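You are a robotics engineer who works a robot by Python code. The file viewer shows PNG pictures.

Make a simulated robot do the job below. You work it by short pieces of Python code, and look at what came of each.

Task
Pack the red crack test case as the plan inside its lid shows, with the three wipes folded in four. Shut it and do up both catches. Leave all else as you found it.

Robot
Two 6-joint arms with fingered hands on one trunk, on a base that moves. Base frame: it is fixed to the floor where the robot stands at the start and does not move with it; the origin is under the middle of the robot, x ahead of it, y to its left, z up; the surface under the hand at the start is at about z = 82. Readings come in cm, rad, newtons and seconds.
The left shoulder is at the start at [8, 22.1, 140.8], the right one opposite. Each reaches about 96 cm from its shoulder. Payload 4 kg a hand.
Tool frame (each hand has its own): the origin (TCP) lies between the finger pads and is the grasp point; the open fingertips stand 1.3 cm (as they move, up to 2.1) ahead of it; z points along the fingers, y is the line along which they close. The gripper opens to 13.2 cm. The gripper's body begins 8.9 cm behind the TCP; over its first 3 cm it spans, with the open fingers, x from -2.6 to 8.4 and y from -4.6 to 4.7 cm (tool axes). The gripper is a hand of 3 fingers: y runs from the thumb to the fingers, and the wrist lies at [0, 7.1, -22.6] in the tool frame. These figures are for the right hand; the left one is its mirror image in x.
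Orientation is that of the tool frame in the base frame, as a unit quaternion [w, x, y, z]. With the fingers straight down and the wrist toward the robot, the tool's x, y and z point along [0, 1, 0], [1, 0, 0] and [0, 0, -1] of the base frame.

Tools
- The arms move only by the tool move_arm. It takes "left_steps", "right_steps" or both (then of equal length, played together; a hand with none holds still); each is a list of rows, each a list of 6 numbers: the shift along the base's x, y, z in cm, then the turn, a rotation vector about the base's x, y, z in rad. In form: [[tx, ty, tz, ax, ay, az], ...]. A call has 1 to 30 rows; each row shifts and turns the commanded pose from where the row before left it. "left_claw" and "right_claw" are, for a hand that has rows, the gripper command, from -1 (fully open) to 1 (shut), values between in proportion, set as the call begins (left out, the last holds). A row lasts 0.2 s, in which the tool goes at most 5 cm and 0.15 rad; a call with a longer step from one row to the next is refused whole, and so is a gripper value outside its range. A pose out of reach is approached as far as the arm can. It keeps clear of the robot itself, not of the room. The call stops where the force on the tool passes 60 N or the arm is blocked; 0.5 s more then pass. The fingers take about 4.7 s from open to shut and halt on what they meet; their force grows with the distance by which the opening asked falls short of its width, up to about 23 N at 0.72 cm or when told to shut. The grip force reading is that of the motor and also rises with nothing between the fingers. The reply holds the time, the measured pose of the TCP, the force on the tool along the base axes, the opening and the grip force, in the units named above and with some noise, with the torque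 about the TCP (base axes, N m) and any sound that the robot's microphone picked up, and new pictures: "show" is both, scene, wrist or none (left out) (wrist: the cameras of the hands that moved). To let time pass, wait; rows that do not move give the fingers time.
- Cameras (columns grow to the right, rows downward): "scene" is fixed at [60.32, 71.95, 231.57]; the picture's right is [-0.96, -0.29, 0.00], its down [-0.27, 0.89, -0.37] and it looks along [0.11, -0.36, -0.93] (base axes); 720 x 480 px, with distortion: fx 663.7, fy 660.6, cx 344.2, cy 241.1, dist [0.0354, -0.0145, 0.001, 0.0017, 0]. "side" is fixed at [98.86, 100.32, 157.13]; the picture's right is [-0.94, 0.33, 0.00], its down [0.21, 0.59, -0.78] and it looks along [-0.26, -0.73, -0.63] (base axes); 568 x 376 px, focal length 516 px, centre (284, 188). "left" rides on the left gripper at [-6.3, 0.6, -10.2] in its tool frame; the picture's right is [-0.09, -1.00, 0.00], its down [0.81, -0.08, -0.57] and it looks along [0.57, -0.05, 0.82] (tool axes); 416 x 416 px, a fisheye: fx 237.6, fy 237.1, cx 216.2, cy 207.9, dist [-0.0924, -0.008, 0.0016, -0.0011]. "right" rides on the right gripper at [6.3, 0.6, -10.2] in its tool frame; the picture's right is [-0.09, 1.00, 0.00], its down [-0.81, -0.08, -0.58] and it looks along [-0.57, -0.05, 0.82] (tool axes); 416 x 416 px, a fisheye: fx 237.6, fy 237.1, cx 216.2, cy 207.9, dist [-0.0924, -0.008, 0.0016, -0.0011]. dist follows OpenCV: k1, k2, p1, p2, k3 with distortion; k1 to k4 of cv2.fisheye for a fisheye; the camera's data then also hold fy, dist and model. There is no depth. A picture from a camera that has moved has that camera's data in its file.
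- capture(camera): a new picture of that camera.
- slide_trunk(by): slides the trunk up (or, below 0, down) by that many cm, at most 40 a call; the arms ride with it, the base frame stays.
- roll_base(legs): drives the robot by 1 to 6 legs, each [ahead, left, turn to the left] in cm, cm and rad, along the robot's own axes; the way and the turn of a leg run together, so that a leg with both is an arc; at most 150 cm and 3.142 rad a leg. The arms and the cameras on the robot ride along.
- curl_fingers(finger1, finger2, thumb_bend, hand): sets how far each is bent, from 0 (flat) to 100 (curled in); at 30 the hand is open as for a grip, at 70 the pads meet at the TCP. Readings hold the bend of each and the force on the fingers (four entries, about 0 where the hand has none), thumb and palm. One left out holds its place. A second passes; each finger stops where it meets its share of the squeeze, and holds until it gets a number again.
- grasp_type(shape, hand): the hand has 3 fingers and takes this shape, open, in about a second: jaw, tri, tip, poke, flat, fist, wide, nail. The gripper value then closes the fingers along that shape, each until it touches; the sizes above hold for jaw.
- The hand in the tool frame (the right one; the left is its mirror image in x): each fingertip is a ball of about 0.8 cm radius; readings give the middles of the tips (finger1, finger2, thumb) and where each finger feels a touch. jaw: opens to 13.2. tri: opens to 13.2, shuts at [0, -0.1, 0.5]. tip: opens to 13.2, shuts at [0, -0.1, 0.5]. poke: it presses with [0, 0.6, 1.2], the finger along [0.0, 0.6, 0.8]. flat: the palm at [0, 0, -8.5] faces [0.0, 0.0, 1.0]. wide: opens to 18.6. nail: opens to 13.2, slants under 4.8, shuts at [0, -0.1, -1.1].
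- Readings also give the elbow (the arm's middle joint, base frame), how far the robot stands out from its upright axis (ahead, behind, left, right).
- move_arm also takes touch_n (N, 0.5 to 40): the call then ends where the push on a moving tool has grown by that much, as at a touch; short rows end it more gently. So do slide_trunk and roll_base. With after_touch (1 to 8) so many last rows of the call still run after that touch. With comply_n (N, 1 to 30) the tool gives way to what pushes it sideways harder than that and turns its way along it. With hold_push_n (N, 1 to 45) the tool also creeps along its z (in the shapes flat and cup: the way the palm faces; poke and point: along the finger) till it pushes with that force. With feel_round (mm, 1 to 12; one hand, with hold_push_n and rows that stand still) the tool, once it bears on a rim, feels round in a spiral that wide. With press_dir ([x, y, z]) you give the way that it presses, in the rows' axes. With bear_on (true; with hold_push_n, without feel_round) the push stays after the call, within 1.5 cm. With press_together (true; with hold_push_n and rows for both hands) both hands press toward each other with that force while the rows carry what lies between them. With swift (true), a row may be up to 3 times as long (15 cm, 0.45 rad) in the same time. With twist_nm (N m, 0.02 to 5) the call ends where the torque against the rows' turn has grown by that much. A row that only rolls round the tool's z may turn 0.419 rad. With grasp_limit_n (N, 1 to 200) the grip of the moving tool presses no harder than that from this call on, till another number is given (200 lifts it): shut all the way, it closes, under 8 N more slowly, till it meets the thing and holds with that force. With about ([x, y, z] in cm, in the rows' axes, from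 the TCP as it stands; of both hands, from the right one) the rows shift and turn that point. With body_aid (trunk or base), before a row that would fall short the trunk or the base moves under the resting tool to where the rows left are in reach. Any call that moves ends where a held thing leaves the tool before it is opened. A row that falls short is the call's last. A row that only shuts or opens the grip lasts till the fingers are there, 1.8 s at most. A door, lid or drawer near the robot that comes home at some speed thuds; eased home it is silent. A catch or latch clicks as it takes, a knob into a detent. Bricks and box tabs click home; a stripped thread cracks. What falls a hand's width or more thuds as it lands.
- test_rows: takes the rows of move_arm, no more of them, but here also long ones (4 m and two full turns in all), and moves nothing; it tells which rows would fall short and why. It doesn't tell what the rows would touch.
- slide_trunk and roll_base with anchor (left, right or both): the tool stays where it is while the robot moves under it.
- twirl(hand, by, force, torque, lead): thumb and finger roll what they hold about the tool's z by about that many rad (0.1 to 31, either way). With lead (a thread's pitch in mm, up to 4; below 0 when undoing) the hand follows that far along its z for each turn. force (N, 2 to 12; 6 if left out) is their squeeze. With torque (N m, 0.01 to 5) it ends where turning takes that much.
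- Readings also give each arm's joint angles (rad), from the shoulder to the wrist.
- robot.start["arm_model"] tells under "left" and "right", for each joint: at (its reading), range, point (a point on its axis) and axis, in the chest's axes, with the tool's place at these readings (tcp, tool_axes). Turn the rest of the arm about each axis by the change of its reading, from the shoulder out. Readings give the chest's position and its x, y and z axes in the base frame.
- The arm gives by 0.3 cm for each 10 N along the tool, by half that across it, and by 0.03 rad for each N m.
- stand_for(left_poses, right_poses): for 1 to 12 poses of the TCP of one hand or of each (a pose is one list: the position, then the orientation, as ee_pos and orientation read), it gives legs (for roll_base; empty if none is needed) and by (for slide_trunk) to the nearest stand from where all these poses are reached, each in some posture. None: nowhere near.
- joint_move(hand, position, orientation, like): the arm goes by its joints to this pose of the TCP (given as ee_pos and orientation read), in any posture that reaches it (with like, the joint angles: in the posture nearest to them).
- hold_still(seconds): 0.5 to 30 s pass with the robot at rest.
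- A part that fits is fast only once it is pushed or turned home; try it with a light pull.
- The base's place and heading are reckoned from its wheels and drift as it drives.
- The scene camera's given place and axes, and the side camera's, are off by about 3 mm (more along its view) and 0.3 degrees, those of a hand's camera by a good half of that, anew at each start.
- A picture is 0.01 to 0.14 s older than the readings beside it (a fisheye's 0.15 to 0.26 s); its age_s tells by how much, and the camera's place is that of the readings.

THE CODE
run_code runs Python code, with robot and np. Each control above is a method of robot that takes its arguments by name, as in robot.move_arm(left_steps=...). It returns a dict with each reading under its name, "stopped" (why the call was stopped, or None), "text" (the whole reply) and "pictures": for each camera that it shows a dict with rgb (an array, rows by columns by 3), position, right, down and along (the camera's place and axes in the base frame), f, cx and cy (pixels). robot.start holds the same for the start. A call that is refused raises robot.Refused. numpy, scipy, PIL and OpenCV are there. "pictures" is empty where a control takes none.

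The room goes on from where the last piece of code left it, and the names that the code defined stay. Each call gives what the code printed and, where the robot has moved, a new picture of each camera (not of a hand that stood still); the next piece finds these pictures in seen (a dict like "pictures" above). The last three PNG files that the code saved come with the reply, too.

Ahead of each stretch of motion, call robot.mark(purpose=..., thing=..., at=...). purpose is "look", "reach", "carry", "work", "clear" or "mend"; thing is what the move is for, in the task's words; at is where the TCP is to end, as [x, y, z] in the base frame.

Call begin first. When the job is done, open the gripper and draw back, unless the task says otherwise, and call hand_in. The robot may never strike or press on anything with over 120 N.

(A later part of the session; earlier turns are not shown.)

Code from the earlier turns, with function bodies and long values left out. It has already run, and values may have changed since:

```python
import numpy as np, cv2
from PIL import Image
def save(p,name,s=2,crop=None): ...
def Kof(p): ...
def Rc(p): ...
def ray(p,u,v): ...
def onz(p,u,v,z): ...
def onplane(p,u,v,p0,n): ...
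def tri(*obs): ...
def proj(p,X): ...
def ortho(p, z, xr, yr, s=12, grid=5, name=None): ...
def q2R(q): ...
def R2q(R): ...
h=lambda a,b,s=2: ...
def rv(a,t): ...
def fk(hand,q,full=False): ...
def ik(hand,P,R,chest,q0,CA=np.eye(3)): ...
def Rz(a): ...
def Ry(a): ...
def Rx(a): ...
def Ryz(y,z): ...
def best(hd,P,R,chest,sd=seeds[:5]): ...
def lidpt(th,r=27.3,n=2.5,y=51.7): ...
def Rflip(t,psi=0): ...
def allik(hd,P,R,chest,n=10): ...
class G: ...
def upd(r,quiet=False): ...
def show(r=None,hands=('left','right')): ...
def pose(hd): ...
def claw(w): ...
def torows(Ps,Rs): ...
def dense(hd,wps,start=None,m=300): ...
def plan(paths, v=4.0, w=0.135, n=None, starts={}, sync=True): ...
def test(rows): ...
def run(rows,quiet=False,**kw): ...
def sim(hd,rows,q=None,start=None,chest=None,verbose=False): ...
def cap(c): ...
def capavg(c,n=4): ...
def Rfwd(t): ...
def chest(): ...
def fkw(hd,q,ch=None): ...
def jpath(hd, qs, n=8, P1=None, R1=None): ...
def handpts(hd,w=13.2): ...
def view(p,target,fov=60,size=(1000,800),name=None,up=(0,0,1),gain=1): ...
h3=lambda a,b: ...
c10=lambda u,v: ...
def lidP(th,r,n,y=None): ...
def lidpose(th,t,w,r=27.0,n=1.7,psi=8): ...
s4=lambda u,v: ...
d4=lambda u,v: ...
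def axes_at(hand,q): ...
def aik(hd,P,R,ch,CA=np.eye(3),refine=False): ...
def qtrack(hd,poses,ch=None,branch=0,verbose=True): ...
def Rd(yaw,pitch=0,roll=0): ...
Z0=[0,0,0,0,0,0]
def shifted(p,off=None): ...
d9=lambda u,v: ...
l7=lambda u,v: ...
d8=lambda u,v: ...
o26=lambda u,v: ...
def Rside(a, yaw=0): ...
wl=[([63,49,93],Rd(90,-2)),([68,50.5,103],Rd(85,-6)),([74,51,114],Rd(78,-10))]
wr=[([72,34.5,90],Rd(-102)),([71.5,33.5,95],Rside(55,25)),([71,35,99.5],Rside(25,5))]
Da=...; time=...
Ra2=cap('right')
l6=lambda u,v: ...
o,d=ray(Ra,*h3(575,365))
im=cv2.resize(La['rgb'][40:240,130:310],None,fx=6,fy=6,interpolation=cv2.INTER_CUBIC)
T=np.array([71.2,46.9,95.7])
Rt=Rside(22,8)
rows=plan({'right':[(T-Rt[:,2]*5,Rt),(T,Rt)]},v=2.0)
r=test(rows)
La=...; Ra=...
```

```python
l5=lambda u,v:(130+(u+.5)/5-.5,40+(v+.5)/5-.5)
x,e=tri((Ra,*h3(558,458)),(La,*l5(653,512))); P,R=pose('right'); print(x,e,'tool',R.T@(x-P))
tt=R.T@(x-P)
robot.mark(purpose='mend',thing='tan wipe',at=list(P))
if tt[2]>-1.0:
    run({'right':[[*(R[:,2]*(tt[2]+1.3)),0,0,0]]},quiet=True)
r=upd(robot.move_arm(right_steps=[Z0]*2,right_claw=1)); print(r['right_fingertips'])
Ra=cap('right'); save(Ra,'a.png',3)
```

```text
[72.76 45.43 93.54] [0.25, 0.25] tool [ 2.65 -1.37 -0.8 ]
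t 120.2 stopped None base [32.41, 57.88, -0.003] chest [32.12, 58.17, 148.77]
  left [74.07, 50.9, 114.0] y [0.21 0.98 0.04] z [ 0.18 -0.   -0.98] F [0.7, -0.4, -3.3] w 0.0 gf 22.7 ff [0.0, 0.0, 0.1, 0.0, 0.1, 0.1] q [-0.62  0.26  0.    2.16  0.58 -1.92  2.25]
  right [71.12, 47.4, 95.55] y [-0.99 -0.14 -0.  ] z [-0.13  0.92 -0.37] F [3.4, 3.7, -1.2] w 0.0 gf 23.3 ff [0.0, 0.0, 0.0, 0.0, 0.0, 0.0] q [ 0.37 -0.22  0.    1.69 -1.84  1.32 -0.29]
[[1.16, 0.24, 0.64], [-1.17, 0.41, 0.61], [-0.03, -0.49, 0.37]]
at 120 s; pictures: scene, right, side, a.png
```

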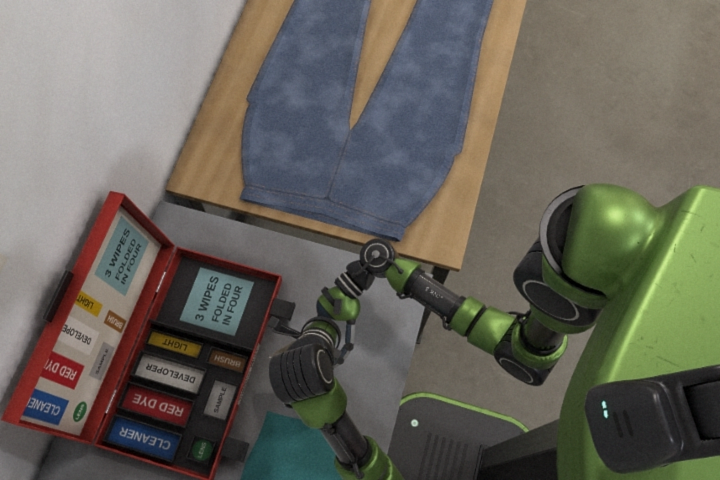

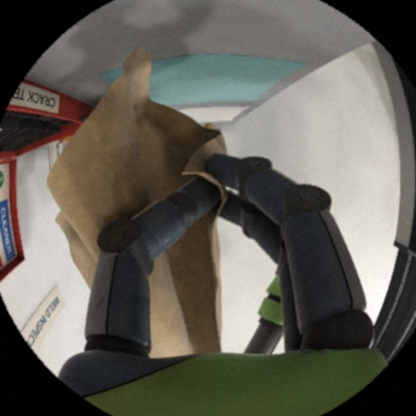

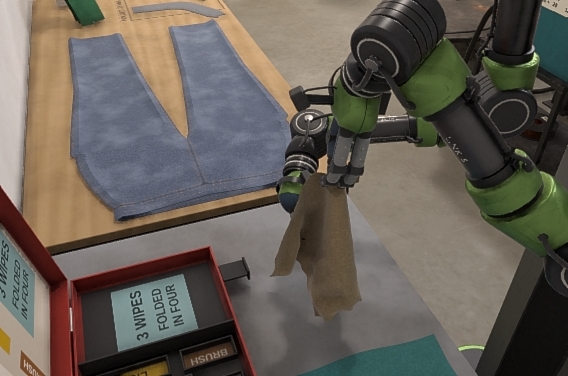

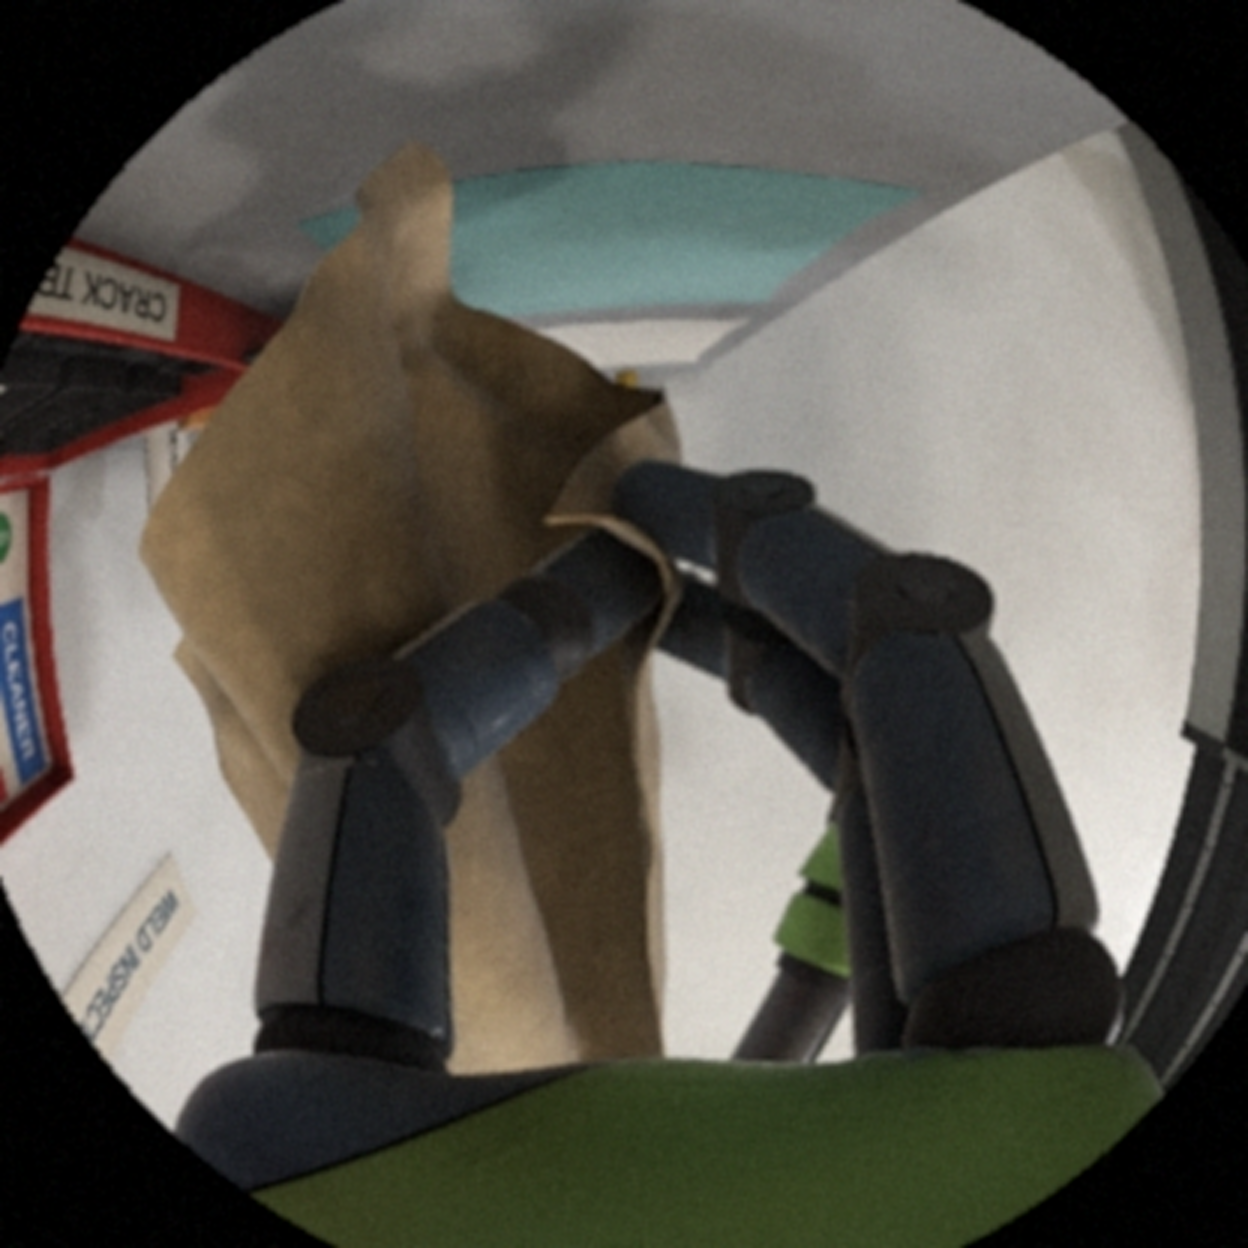

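```python
wl=[([73.8,50.8,112.5],Rd(84,-9)),([73,50.5,110.5],Rd(96,-7)),([72,50.2,109.5],Rd(106,-6)),([71,50,109],Rd(112,-5))]
wr=[([71.2,44.5,96.3],Rside(30,8)),([71.2,38.5,98.5],Rside(45,9)),([71,34.3,103.5],Rside(58,10)),([71,32.8,109],Rside(66,12))]
qtrack('left',wl); qtrack('right',wr,branch=1)
rows=plan({'left':wl,'right':wr},v=2.0); r=test(rows)
def sep(rows):
    Pl,_=pose('left'); Pr,_=pose('right')
    return np.linalg.norm((Pl+np.cumsum(np.array(rows['left'])[:,:3],0))-(Pr+np.cumsum(np.array(rows['right'])[:,:3],0)),axis=1)
print(sep(rows))
if 'every row is in reach' in r['text'] and sep(rows).max()<19:
    robot.mark(purpose='mend',thing='tan wipe',at=[71,32.8,109])
    run(rows); time.sleep(1.5); print(G.last['right_fingertips'],G.last['left_fingertips'])
    save(cap('side'),'a.png',6,(230,120,400,330)); save(cap('left'),'b.png',2.5); save(cap('right'),'c.png',2.5)
```

```text
[ 73.8  50.8 112.5] [-0.62  0.22  0.    2.15  0.53 -1.83  2.31] marg 0.17 (j5)
    [ 73.   50.5 110.5] [-0.65  0.16  0.    2.15  0.43 -1.7   2.47] marg 0.31 (j5)
    [ 72.   50.2 109.5] [-0.69  0.12  0.    2.17  0.32 -1.62  2.63] marg 0.37 (j6)
    [ 71  50 109] [-0.72  0.09  0.    2.19  0.25 -1.58  2.74] marg 0.26 (j6)
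    [71.2 44.5 96.3] [ 0.41 -0.22  0.    1.79 -1.97  1.37 -0.27] marg 0.64 (j5)
    [71.2 38.5 98.5] [ 0.48 -0.2   0.    1.97 -2.18  1.49 -0.28] marg 0.51 (j5)
    [ 71.   34.3 103.5] [ 0.5  -0.16  0.    2.18 -2.34  1.63 -0.25] marg 0.37 (j5)
    [ 71.   32.8 109. ] [ 0.47 -0.08  0.    2.33 -2.42  1.78 -0.2 ] marg 0.23 (j5)
TEST 15 rows: every row is in reach
left fingertips at the last pose, as now bent (base frame): [[72.0, 50.7, 108.6], [69.8, 49.9, 108.4], [71.3, 49.5, 108.7]]
right fingertips at the last pose, as now bent (base frame): [[71.0, 32.0, 107.9], [70.3, 34.1, 108.9], [71.5, 33.1, 108.6]]
[18.64 18.04 17.56 17.24 17.07 17.02 17.05 17.07 17.06 17.05 17.04 17.   17.01 17.1  17.2 ]
t 124.0 stopped None base [32.41, 57.88, -0.003] chest [32.11, 58.15, 148.76]
  left [71.02, 49.98, 108.96] y [-0.37  0.93 -0.03] z [ 0.09  0.   -1.  ] F [1.0, -0.7, -4.5] w 0.0 gf 23.3 ff [0.0, 0.1, 0.0, 0.0, 0.1, 0.1] q [-0.74  0.09  0.    2.2   0.23 -1.58  2.75]
  right [70.99, 32.87, 108.96] y [-0.98 -0.21  0.01] z [-0.09  0.4  -0.91] F [2.1, 1.5, -1.6] w 0.0 gf 23.2 ff [0.1, 0.0, 0.1, 0.0, 0.2, 0.0] q [ 0.48 -0.09  0.    2.34 -2.42  1.79 -0.21]
[[1.2, 0.19, 0.45], [-1.17, 0.41, 0.61], [-0.03, -0.49, 0.37]] [[-1.22, 0.38, 0.44], [1.21, 0.32, 0.51], [0.01, -0.56, 0.32]]
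at 126 s; pictures: scene, right, left, side, a.png, b.png, c.png
```

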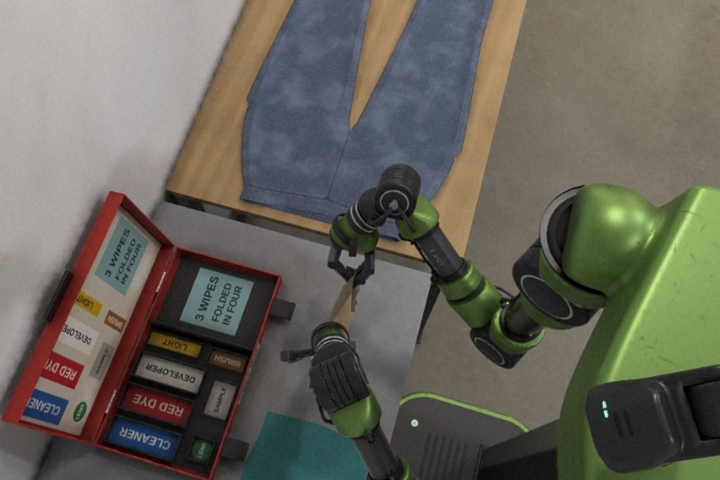

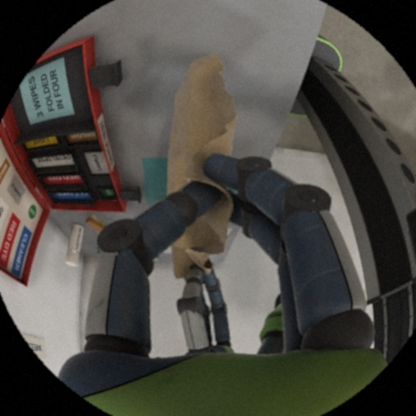

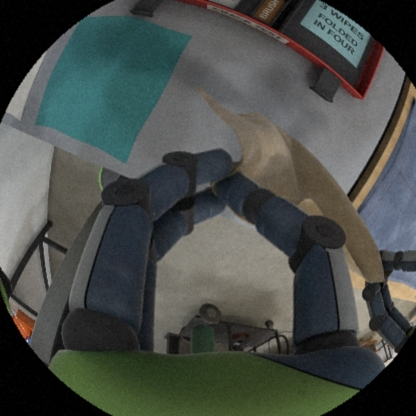

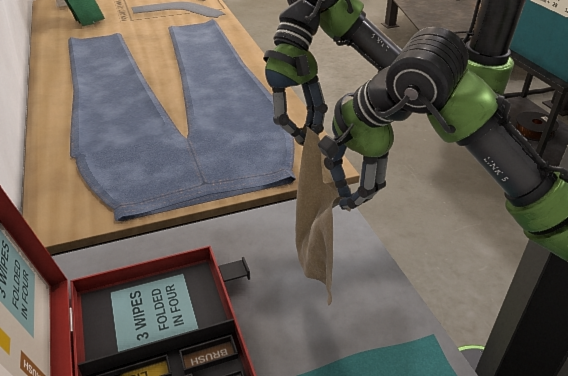

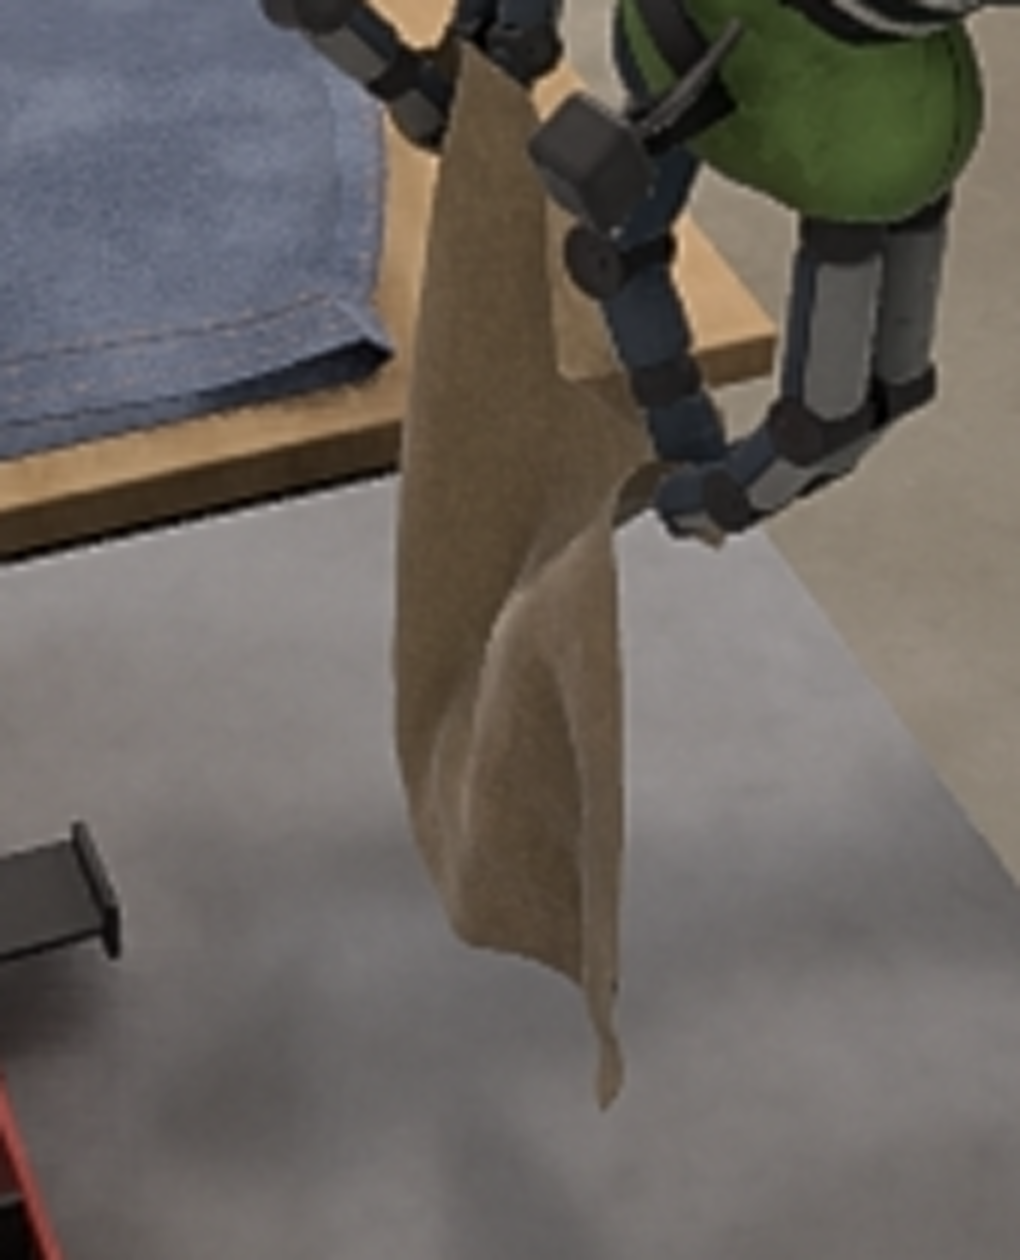

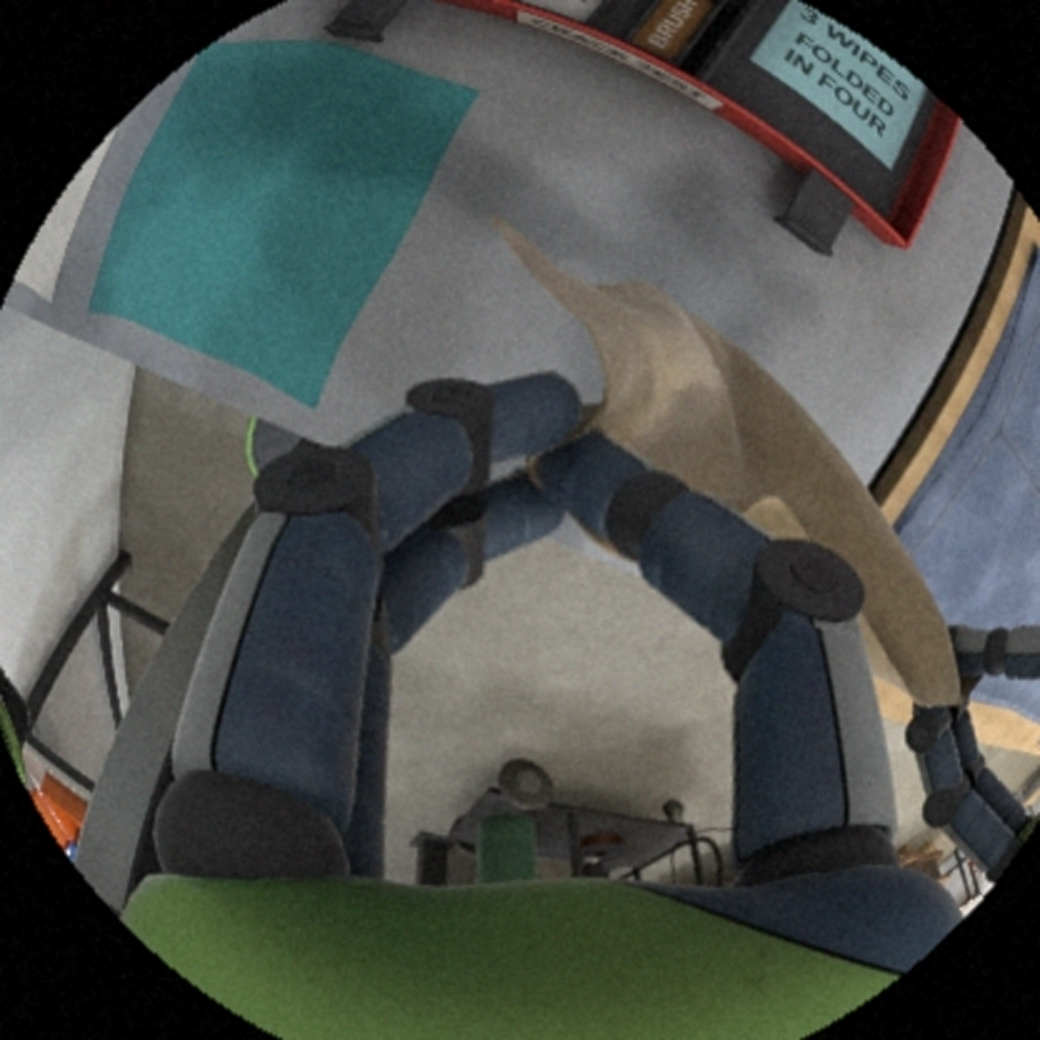

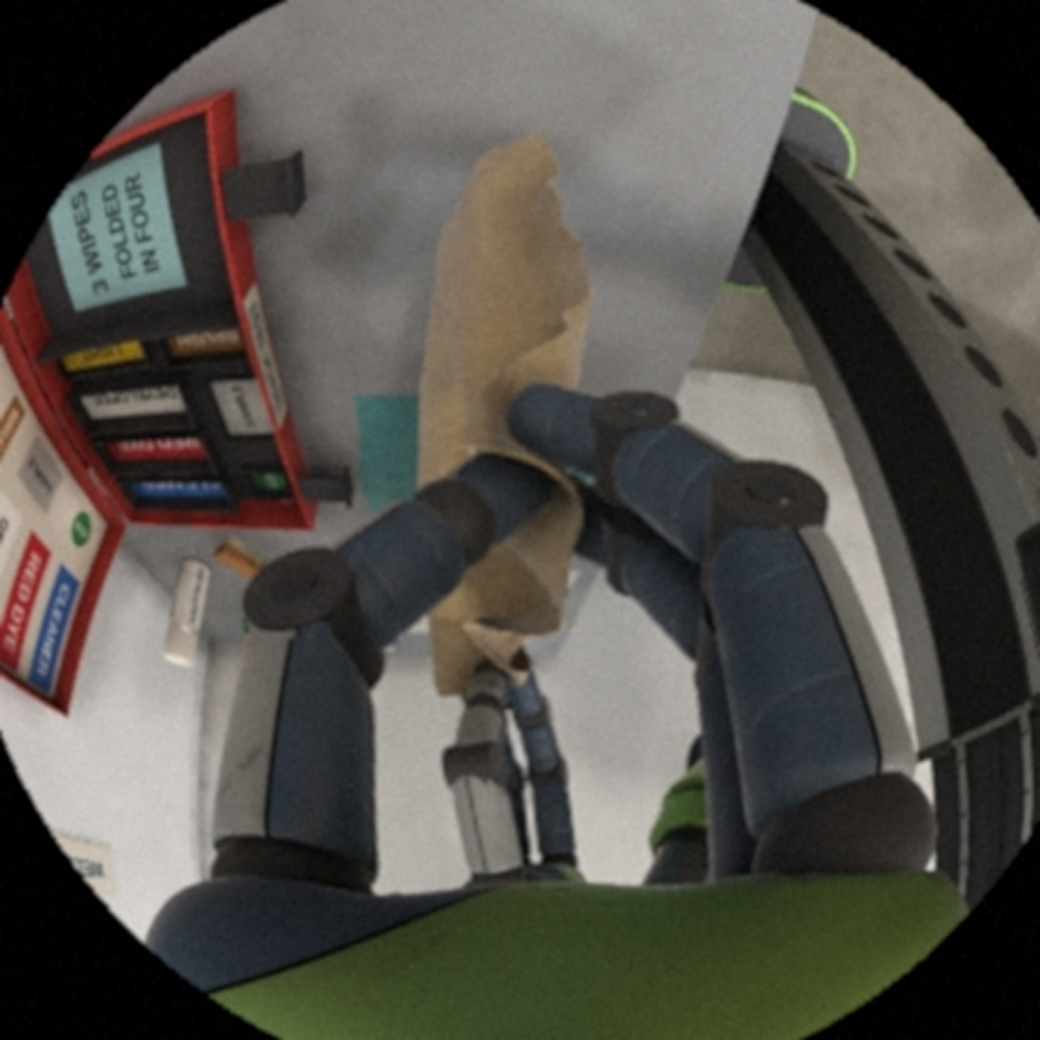

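```python
Da=cap('side'); La=cap('left'); Ra=cap('right')
print('D',tri((shifted(Da),230+603.5/6-.5,120+1110.5/6-.5),(La,497.5/2.5-.5,222.5/2.5-.5)))
xs=[(65,107.5),(62.5,105),(65,100.5),(70.5,95.5),(75,92)]
wl=[([x-.8,49.6,z-1.2],Rd(y_,-5)) for (x,z),y_ in zip(xs,(112,110,112,115,115))]
wr=[([x,31.4,z],Rside(66,12)) for x,z in xs]
qtrack('left',wl); qtrack('right',wr,branch=1)
rows=plan({'left':wl,'right':wr},v=1.8); r=test(rows); print(sep(rows))
if 'every row is in reach' in r['text'] and sep(rows).max()<18.5:
    robot.mark(purpose='work',thing='tan wipe',at=[75,31.4,92])
    run(rows); time.sleep(.5)
    Da=capavg('side',2); La=capavg('left',2); Ra=capavg('right',2); Sa=capavg('scene',2)
    save(Da,'a.png',7,(260,170,420,340)); ortho(La,82.2,(52,84),(24,62),s=26,grid=2,name='b.png'); ortho(shifted(Sa),82.2,(52,84),(24,62),s=26,grid=2,name='c.png')
```

```text
D (array([74.61, 53.7 , 89.75]), [0.36, 0.36])
    [ 64.2  49.6 106.3] [-0.87 -0.06  0.    2.27  0.15 -1.49  2.85] marg 0.16 (j6)
    [ 61.7  49.6 103.8] [-0.93 -0.14  0.    2.26  0.14 -1.41  2.85] marg 0.15 (j6)
    [64.2 49.6 99.3] [-0.87 -0.15  0.    2.13  0.16 -1.27  2.81] marg 0.19 (j6)
    [69.7 49.6 94.3] [-0.76 -0.08  0.    1.92  0.21 -1.13  2.72] marg 0.28 (j6)
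    [74.2 49.6 90.8] [-0.68 -0.    0.    1.73  0.28 -1.04  2.61] marg 0.40 (j6)
    [ 65.   31.4 107.5] [ 0.63 -0.23  0.    2.41 -2.36  1.82 -0.34] marg 0.15 (j3)
    [ 62.5  31.4 105. ] [ 0.69 -0.32  0.    2.41 -2.35  1.79 -0.45] marg 0.16 (j3)
    [ 65.   31.4 100.5] [ 0.63 -0.31  0.    2.26 -2.38  1.65 -0.5 ] marg 0.31 (j3)
    [70.5 31.4 95.5] [ 0.52 -0.21  0.    2.03 -2.42  1.48 -0.52] marg 0.45 (j4)
    [75.  31.4 92. ] [ 0.46 -0.11  0.    1.84 -2.43  1.37 -0.53] marg 0.43 (j4)
TEST 19 rows: every row is in reach
left fingertips at the last pose, as now bent (base frame): [[75.2, 50.4, 90.4], [73.0, 49.4, 90.2], [74.5, 49.1, 90.6]]
right fingertips at the last pose, as now bent (base frame): [[75.0, 30.5, 91.0], [74.4, 32.6, 91.9], [75.5, 31.6, 91.6]]
[17.33 17.68 17.97 18.17 18.26 18.26 18.26 18.26 18.26 18.26 18.26 18.26 18.26 18.26 18.26 18.26 18.26 18.26 18.26]
t 130.5 stopped None base [32.41, 57.88, -0.003] chest [32.1, 58.17, 148.76]
  left [74.13, 49.64, 90.83] y [-0.42  0.91 -0.04] z [ 0.08 -0.   -1.  ] F [0.5, -0.8, -4.2] w 0.0 gf 23.2 ff [0.1, 0.0, 0.0, 0.1, 0.0, 0.0] q [-0.69 -0.01  0.    1.74  0.28 -1.05  2.62]
  right [75.03, 31.39, 92.0] y [-0.98 -0.2  -0.  ] z [-0.08  0.4  -0.92] F [2.2, 1.5, -0.3] w 0.0 gf 22.4 ff [0.0, 0.0, 0.0, 0.0, 0.1, 0.0] q [ 0.47 -0.12  0.    1.85 -2.42  1.37 -0.54]
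at 131 s; pictures: scene, right, left, side, a.png, b.png, c.png
```

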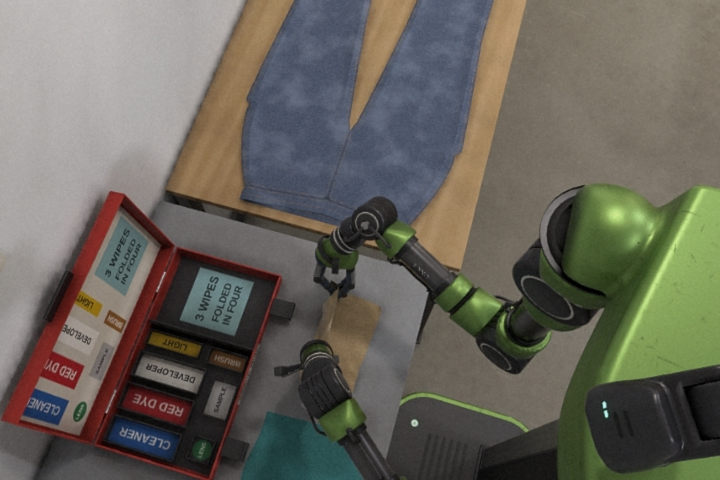

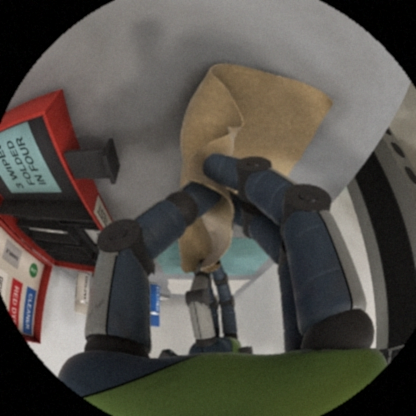

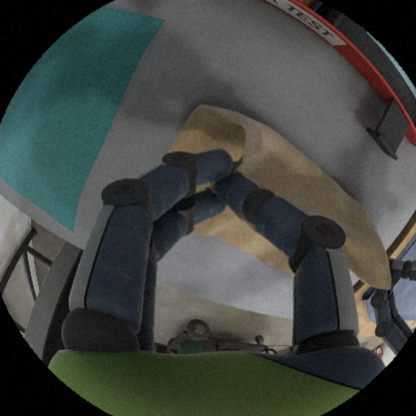

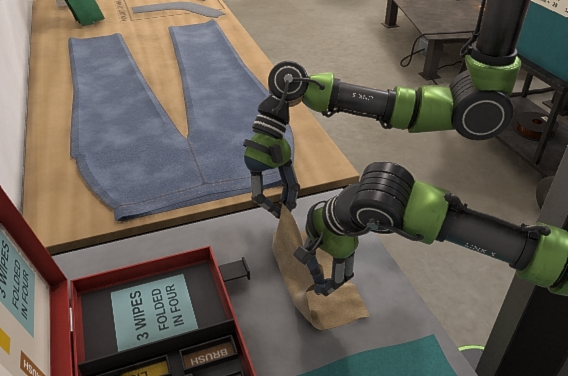

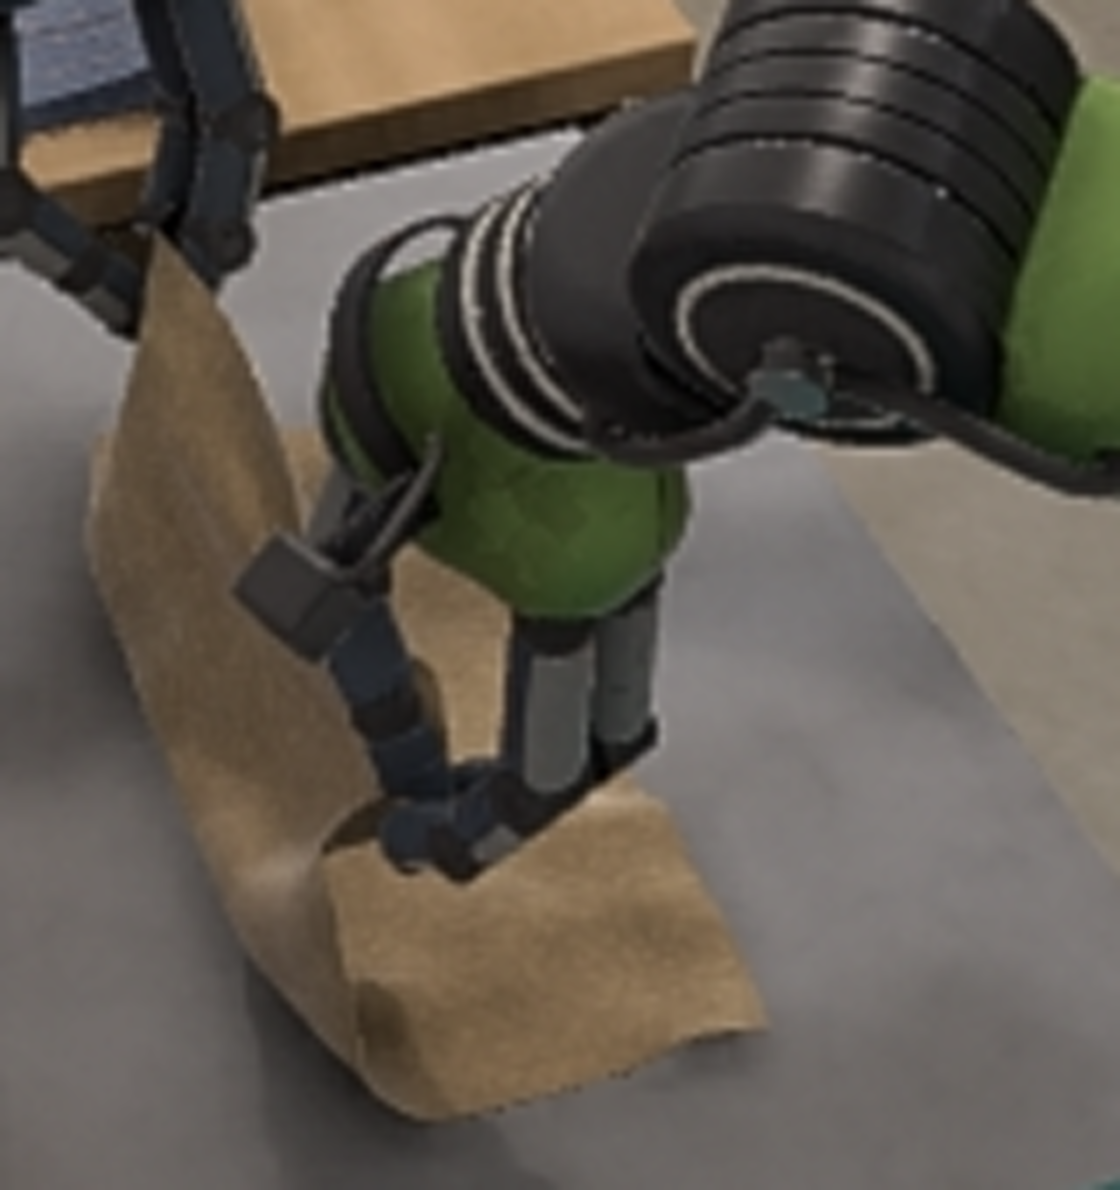

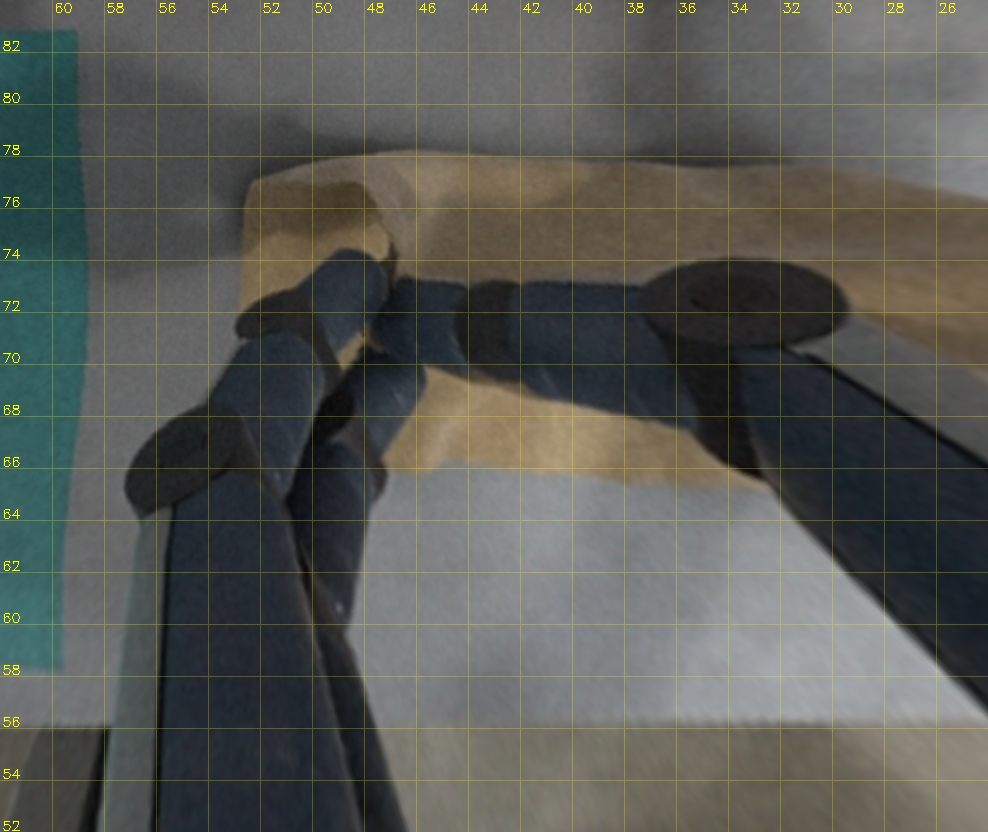

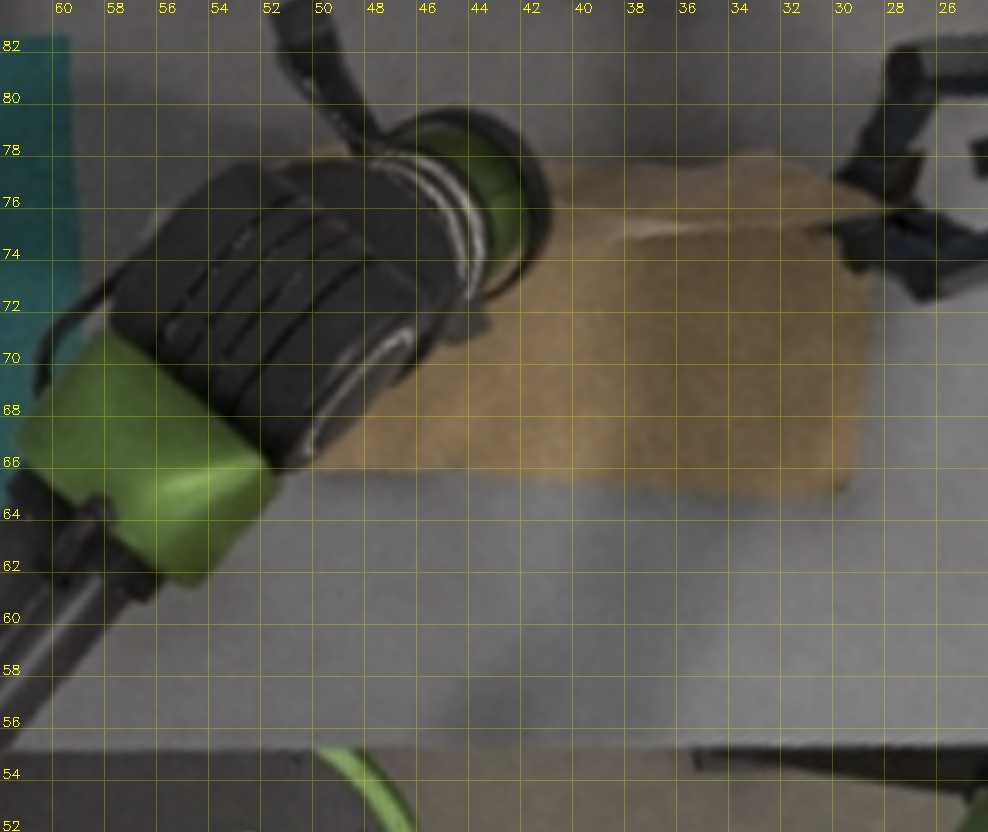

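```python
wl=[([72,49.6,89.5],Rd(115,-5)),([70,49.6,87.2],Rd(117,-5)),([68.9,49.6,85.0],Rd(118,-5))]
wr=[([71.3,31.4,90.3],Ry(-8)@Rside(66,12)),([68.3,31.4,87.6],Ry(-16)@Rside(66,12)),([66.8,31.4,85.2],Ry(-22)@Rside(66,12))]
qtrack('right',wr,branch=1)
rows=plan({'left':wl,'right':wr},v=1.4); r=test(rows); print(sep(rows))
if 'every row is in reach' in r['text'] and sep(rows).max()<18.5:
    robot.mark(purpose='work',thing='tan wipe',at=[66.8,31.4,85.2])
    run(rows); time.sleep(.3)
    Da=capavg('side',2); La=capavg('left',2); Ra=capavg('right',2); Sa=capavg('scene',2)
    save(Da,'a.png',7,(260,190,420,340)); ortho(La,82.4,(56,84),(24,62),s=26,grid=2,name='b.png'); ortho(Ra,82.4,(56,84),(22,60),s=26,grid=2,name='c.png')
```

```text
[71.3 31.4 90.3] [ 0.56 -0.27  0.    1.9  -2.3   1.28 -0.75] marg 0.57 (j4)
    [68.3 31.4 87.6] [ 0.69 -0.37  0.    1.87 -2.12  1.23 -1.05] marg 0.70 (j3)
    [66.8 31.4 85.2] [ 0.79 -0.42  0.    1.79 -1.99  1.24 -1.29] marg 0.74 (j1)
TEST 10 rows: right hand would fall short: row 9, 10 (row 9: the arm would meet the robot's body; short by 0.3 cm and 0.017 rad; the last pose is in reach with the trunk moved by 5.0 cm; with body_aid the robot looks for a place from which the rows are in reach)
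left fingertips at the last pose, as now bent (base frame): [[69.9, 50.4, 84.6], [67.8, 49.3, 84.4], [69.3, 49.1, 84.7]]
right fingertips at the last pose, as now bent (base frame): [[67.2, 30.5, 84.3], [66.2, 32.6, 84.9], [67.4, 31.6, 85.0]]
[18.28 18.24 18.23 18.23 18.25 18.27 18.28 18.3  18.32 18.32]
at 131 s; pictures: scene, side
```

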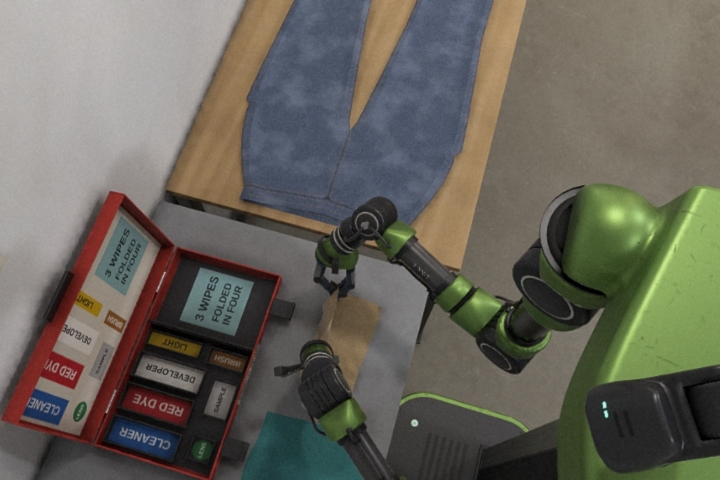

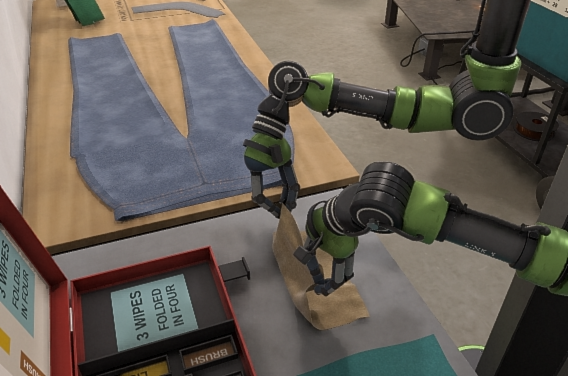

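```python
wr=[([71.3,31.4,90.3],Ry(-5)@Rside(67,12)),([68.3,31.4,87.6],Ry(-10)@Rside(69,12)),([66.8,31.4,85.2],Ry(-14)@Rside(71,12))]
rows=plan({'left':wl,'right':wr},v=1.4); r=test(rows); print(sep(rows))
if 'every row is in reach' in r['text'] and sep(rows).max()<18.5:
    robot.mark(purpose='work',thing='tan wipe',at=[66.8,31.4,85.2])
    run(rows); time.sleep(.3)
    Da=capavg('side',2); La=capavg('left',2); Ra=capavg('right',2); Sa=capavg('scene',2)
    save(Da,'a.png',7,(260,190,420,340)); ortho(La,82.4,(56,84),(24,62),s=26,grid=2,name='b.png'); ortho(Ra,82.4,(56,84),(22,60),s=26,grid=2,name='c.png')
```

```text
TEST 9 rows: right hand would fall short: row 9 (row 9: the arm would meet the robot's body; short by 0.7 cm and 0.017 rad; the last pose is in reach with the trunk moved by 5.0 cm; with body_aid the robot looks for a place from which the rows are in reach)
left fingertips at the last pose, as now bent (base frame): [[69.9, 50.4, 84.6], [67.8, 49.3, 84.4], [69.3, 49.1, 84.7]]
right fingertips at the last pose, as now bent (base frame): [[67.0, 30.4, 84.4], [66.2, 32.6, 84.9], [67.3, 31.6, 84.9]]
[18.28 18.24 18.23 18.24 18.25 18.27 18.29 18.31 18.32]
at 131 s; pictures: scene, side
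```

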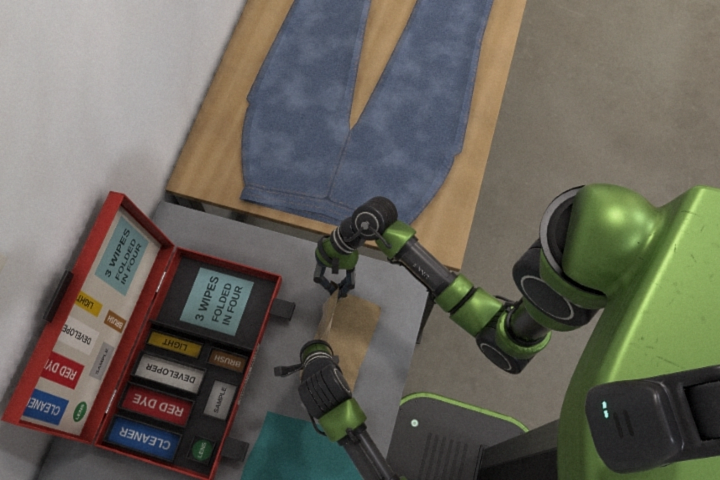

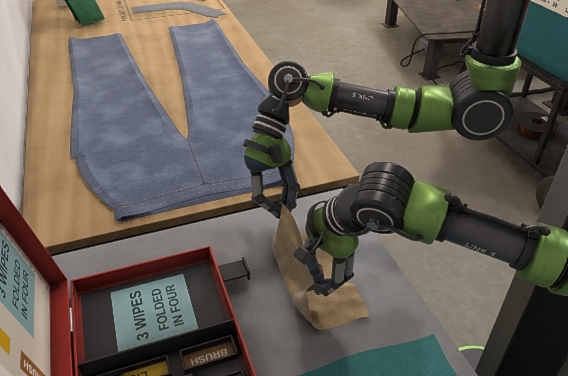

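```python
wr=[([71.3,31.4,90.3],Ry(-2)@Rside(66,14)),([68.3,31.4,87.6],Ry(-4)@Rside(66,16)),([66.8,31.4,85.2],Ry(-5)@Rside(66,18))]
qtrack('right',wr,branch=1)
rows=plan({'left':wl,'right':wr},v=1.4); r=test(rows); print(sep(rows))
if 'every row is in reach' in r['text'] and sep(rows).max()<18.5:
    robot.mark(purpose='work',thing='tan wipe',at=[66.8,31.4,85.2])
    run(rows); time.sleep(.3)
    Da=capavg('side',2); La=capavg('left',2); Ra=capavg('right',2); Sa=capavg('scene',2)
    save(Da,'a.png',7,(260,190,420,340)); ortho(La,82.4,(56,84),(24,62),s=26,grid=2,name='b.png'); ortho(Ra,82.4,(56,84),(22,60),s=26,grid=2,name='c.png')
```

```text
[71.3 31.4 90.3] [ 0.52 -0.21  0.    1.87 -2.37  1.37 -0.67] marg 0.49 (j4)
    [68.3 31.4 87.6] [ 0.58 -0.28  0.    1.84 -2.32  1.35 -0.83] marg 0.54 (j4)
    [66.8 31.4 85.2] [ 0.62 -0.3   0.    1.79 -2.29  1.34 -0.95] marg 0.58 (j4)
TEST 9 rows: every row is in reach
left fingertips at the last pose, as now bent (base frame): [[69.9, 50.4, 84.6], [67.8, 49.3, 84.4], [69.3, 49.1, 84.7]]
right fingertips at the last pose, as now bent (base frame): [[67.0, 30.5, 84.3], [66.0, 32.5, 85.1], [67.3, 31.7, 84.9]]
[18.28 18.24 18.23 18.24 18.25 18.27 18.29 18.31 18.32]
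t 132.9 stopped None base [32.41, 57.88, -0.003] chest [32.04, 58.19, 148.77]
  left [68.92, 49.63, 85.02] y [-0.47  0.88 -0.04] z [ 0.08  0.   -1.  ] F [1.2, -0.1, -4.0] w 0.0 gf 23.7 ff [0.1, 0.0, 0.0, 0.0, 0.1, 0.0] q [-0.8  -0.1   0.    1.68  0.18 -0.85  2.77]
  right [66.78, 31.41, 85.23] y [-0.95 -0.31 -0.08] z [-0.05  0.39 -0.92] F [2.7, 1.7, -0.9] w 0.0 gf 23.7 ff [0.0, 0.0, 0.0, 0.0, 0.1, 0.0] q [ 0.63 -0.3   0.    1.8  -2.28  1.35 -0.95]
at 133 s; pictures: scene, right, left, side, a.png, b.png, c.png
```

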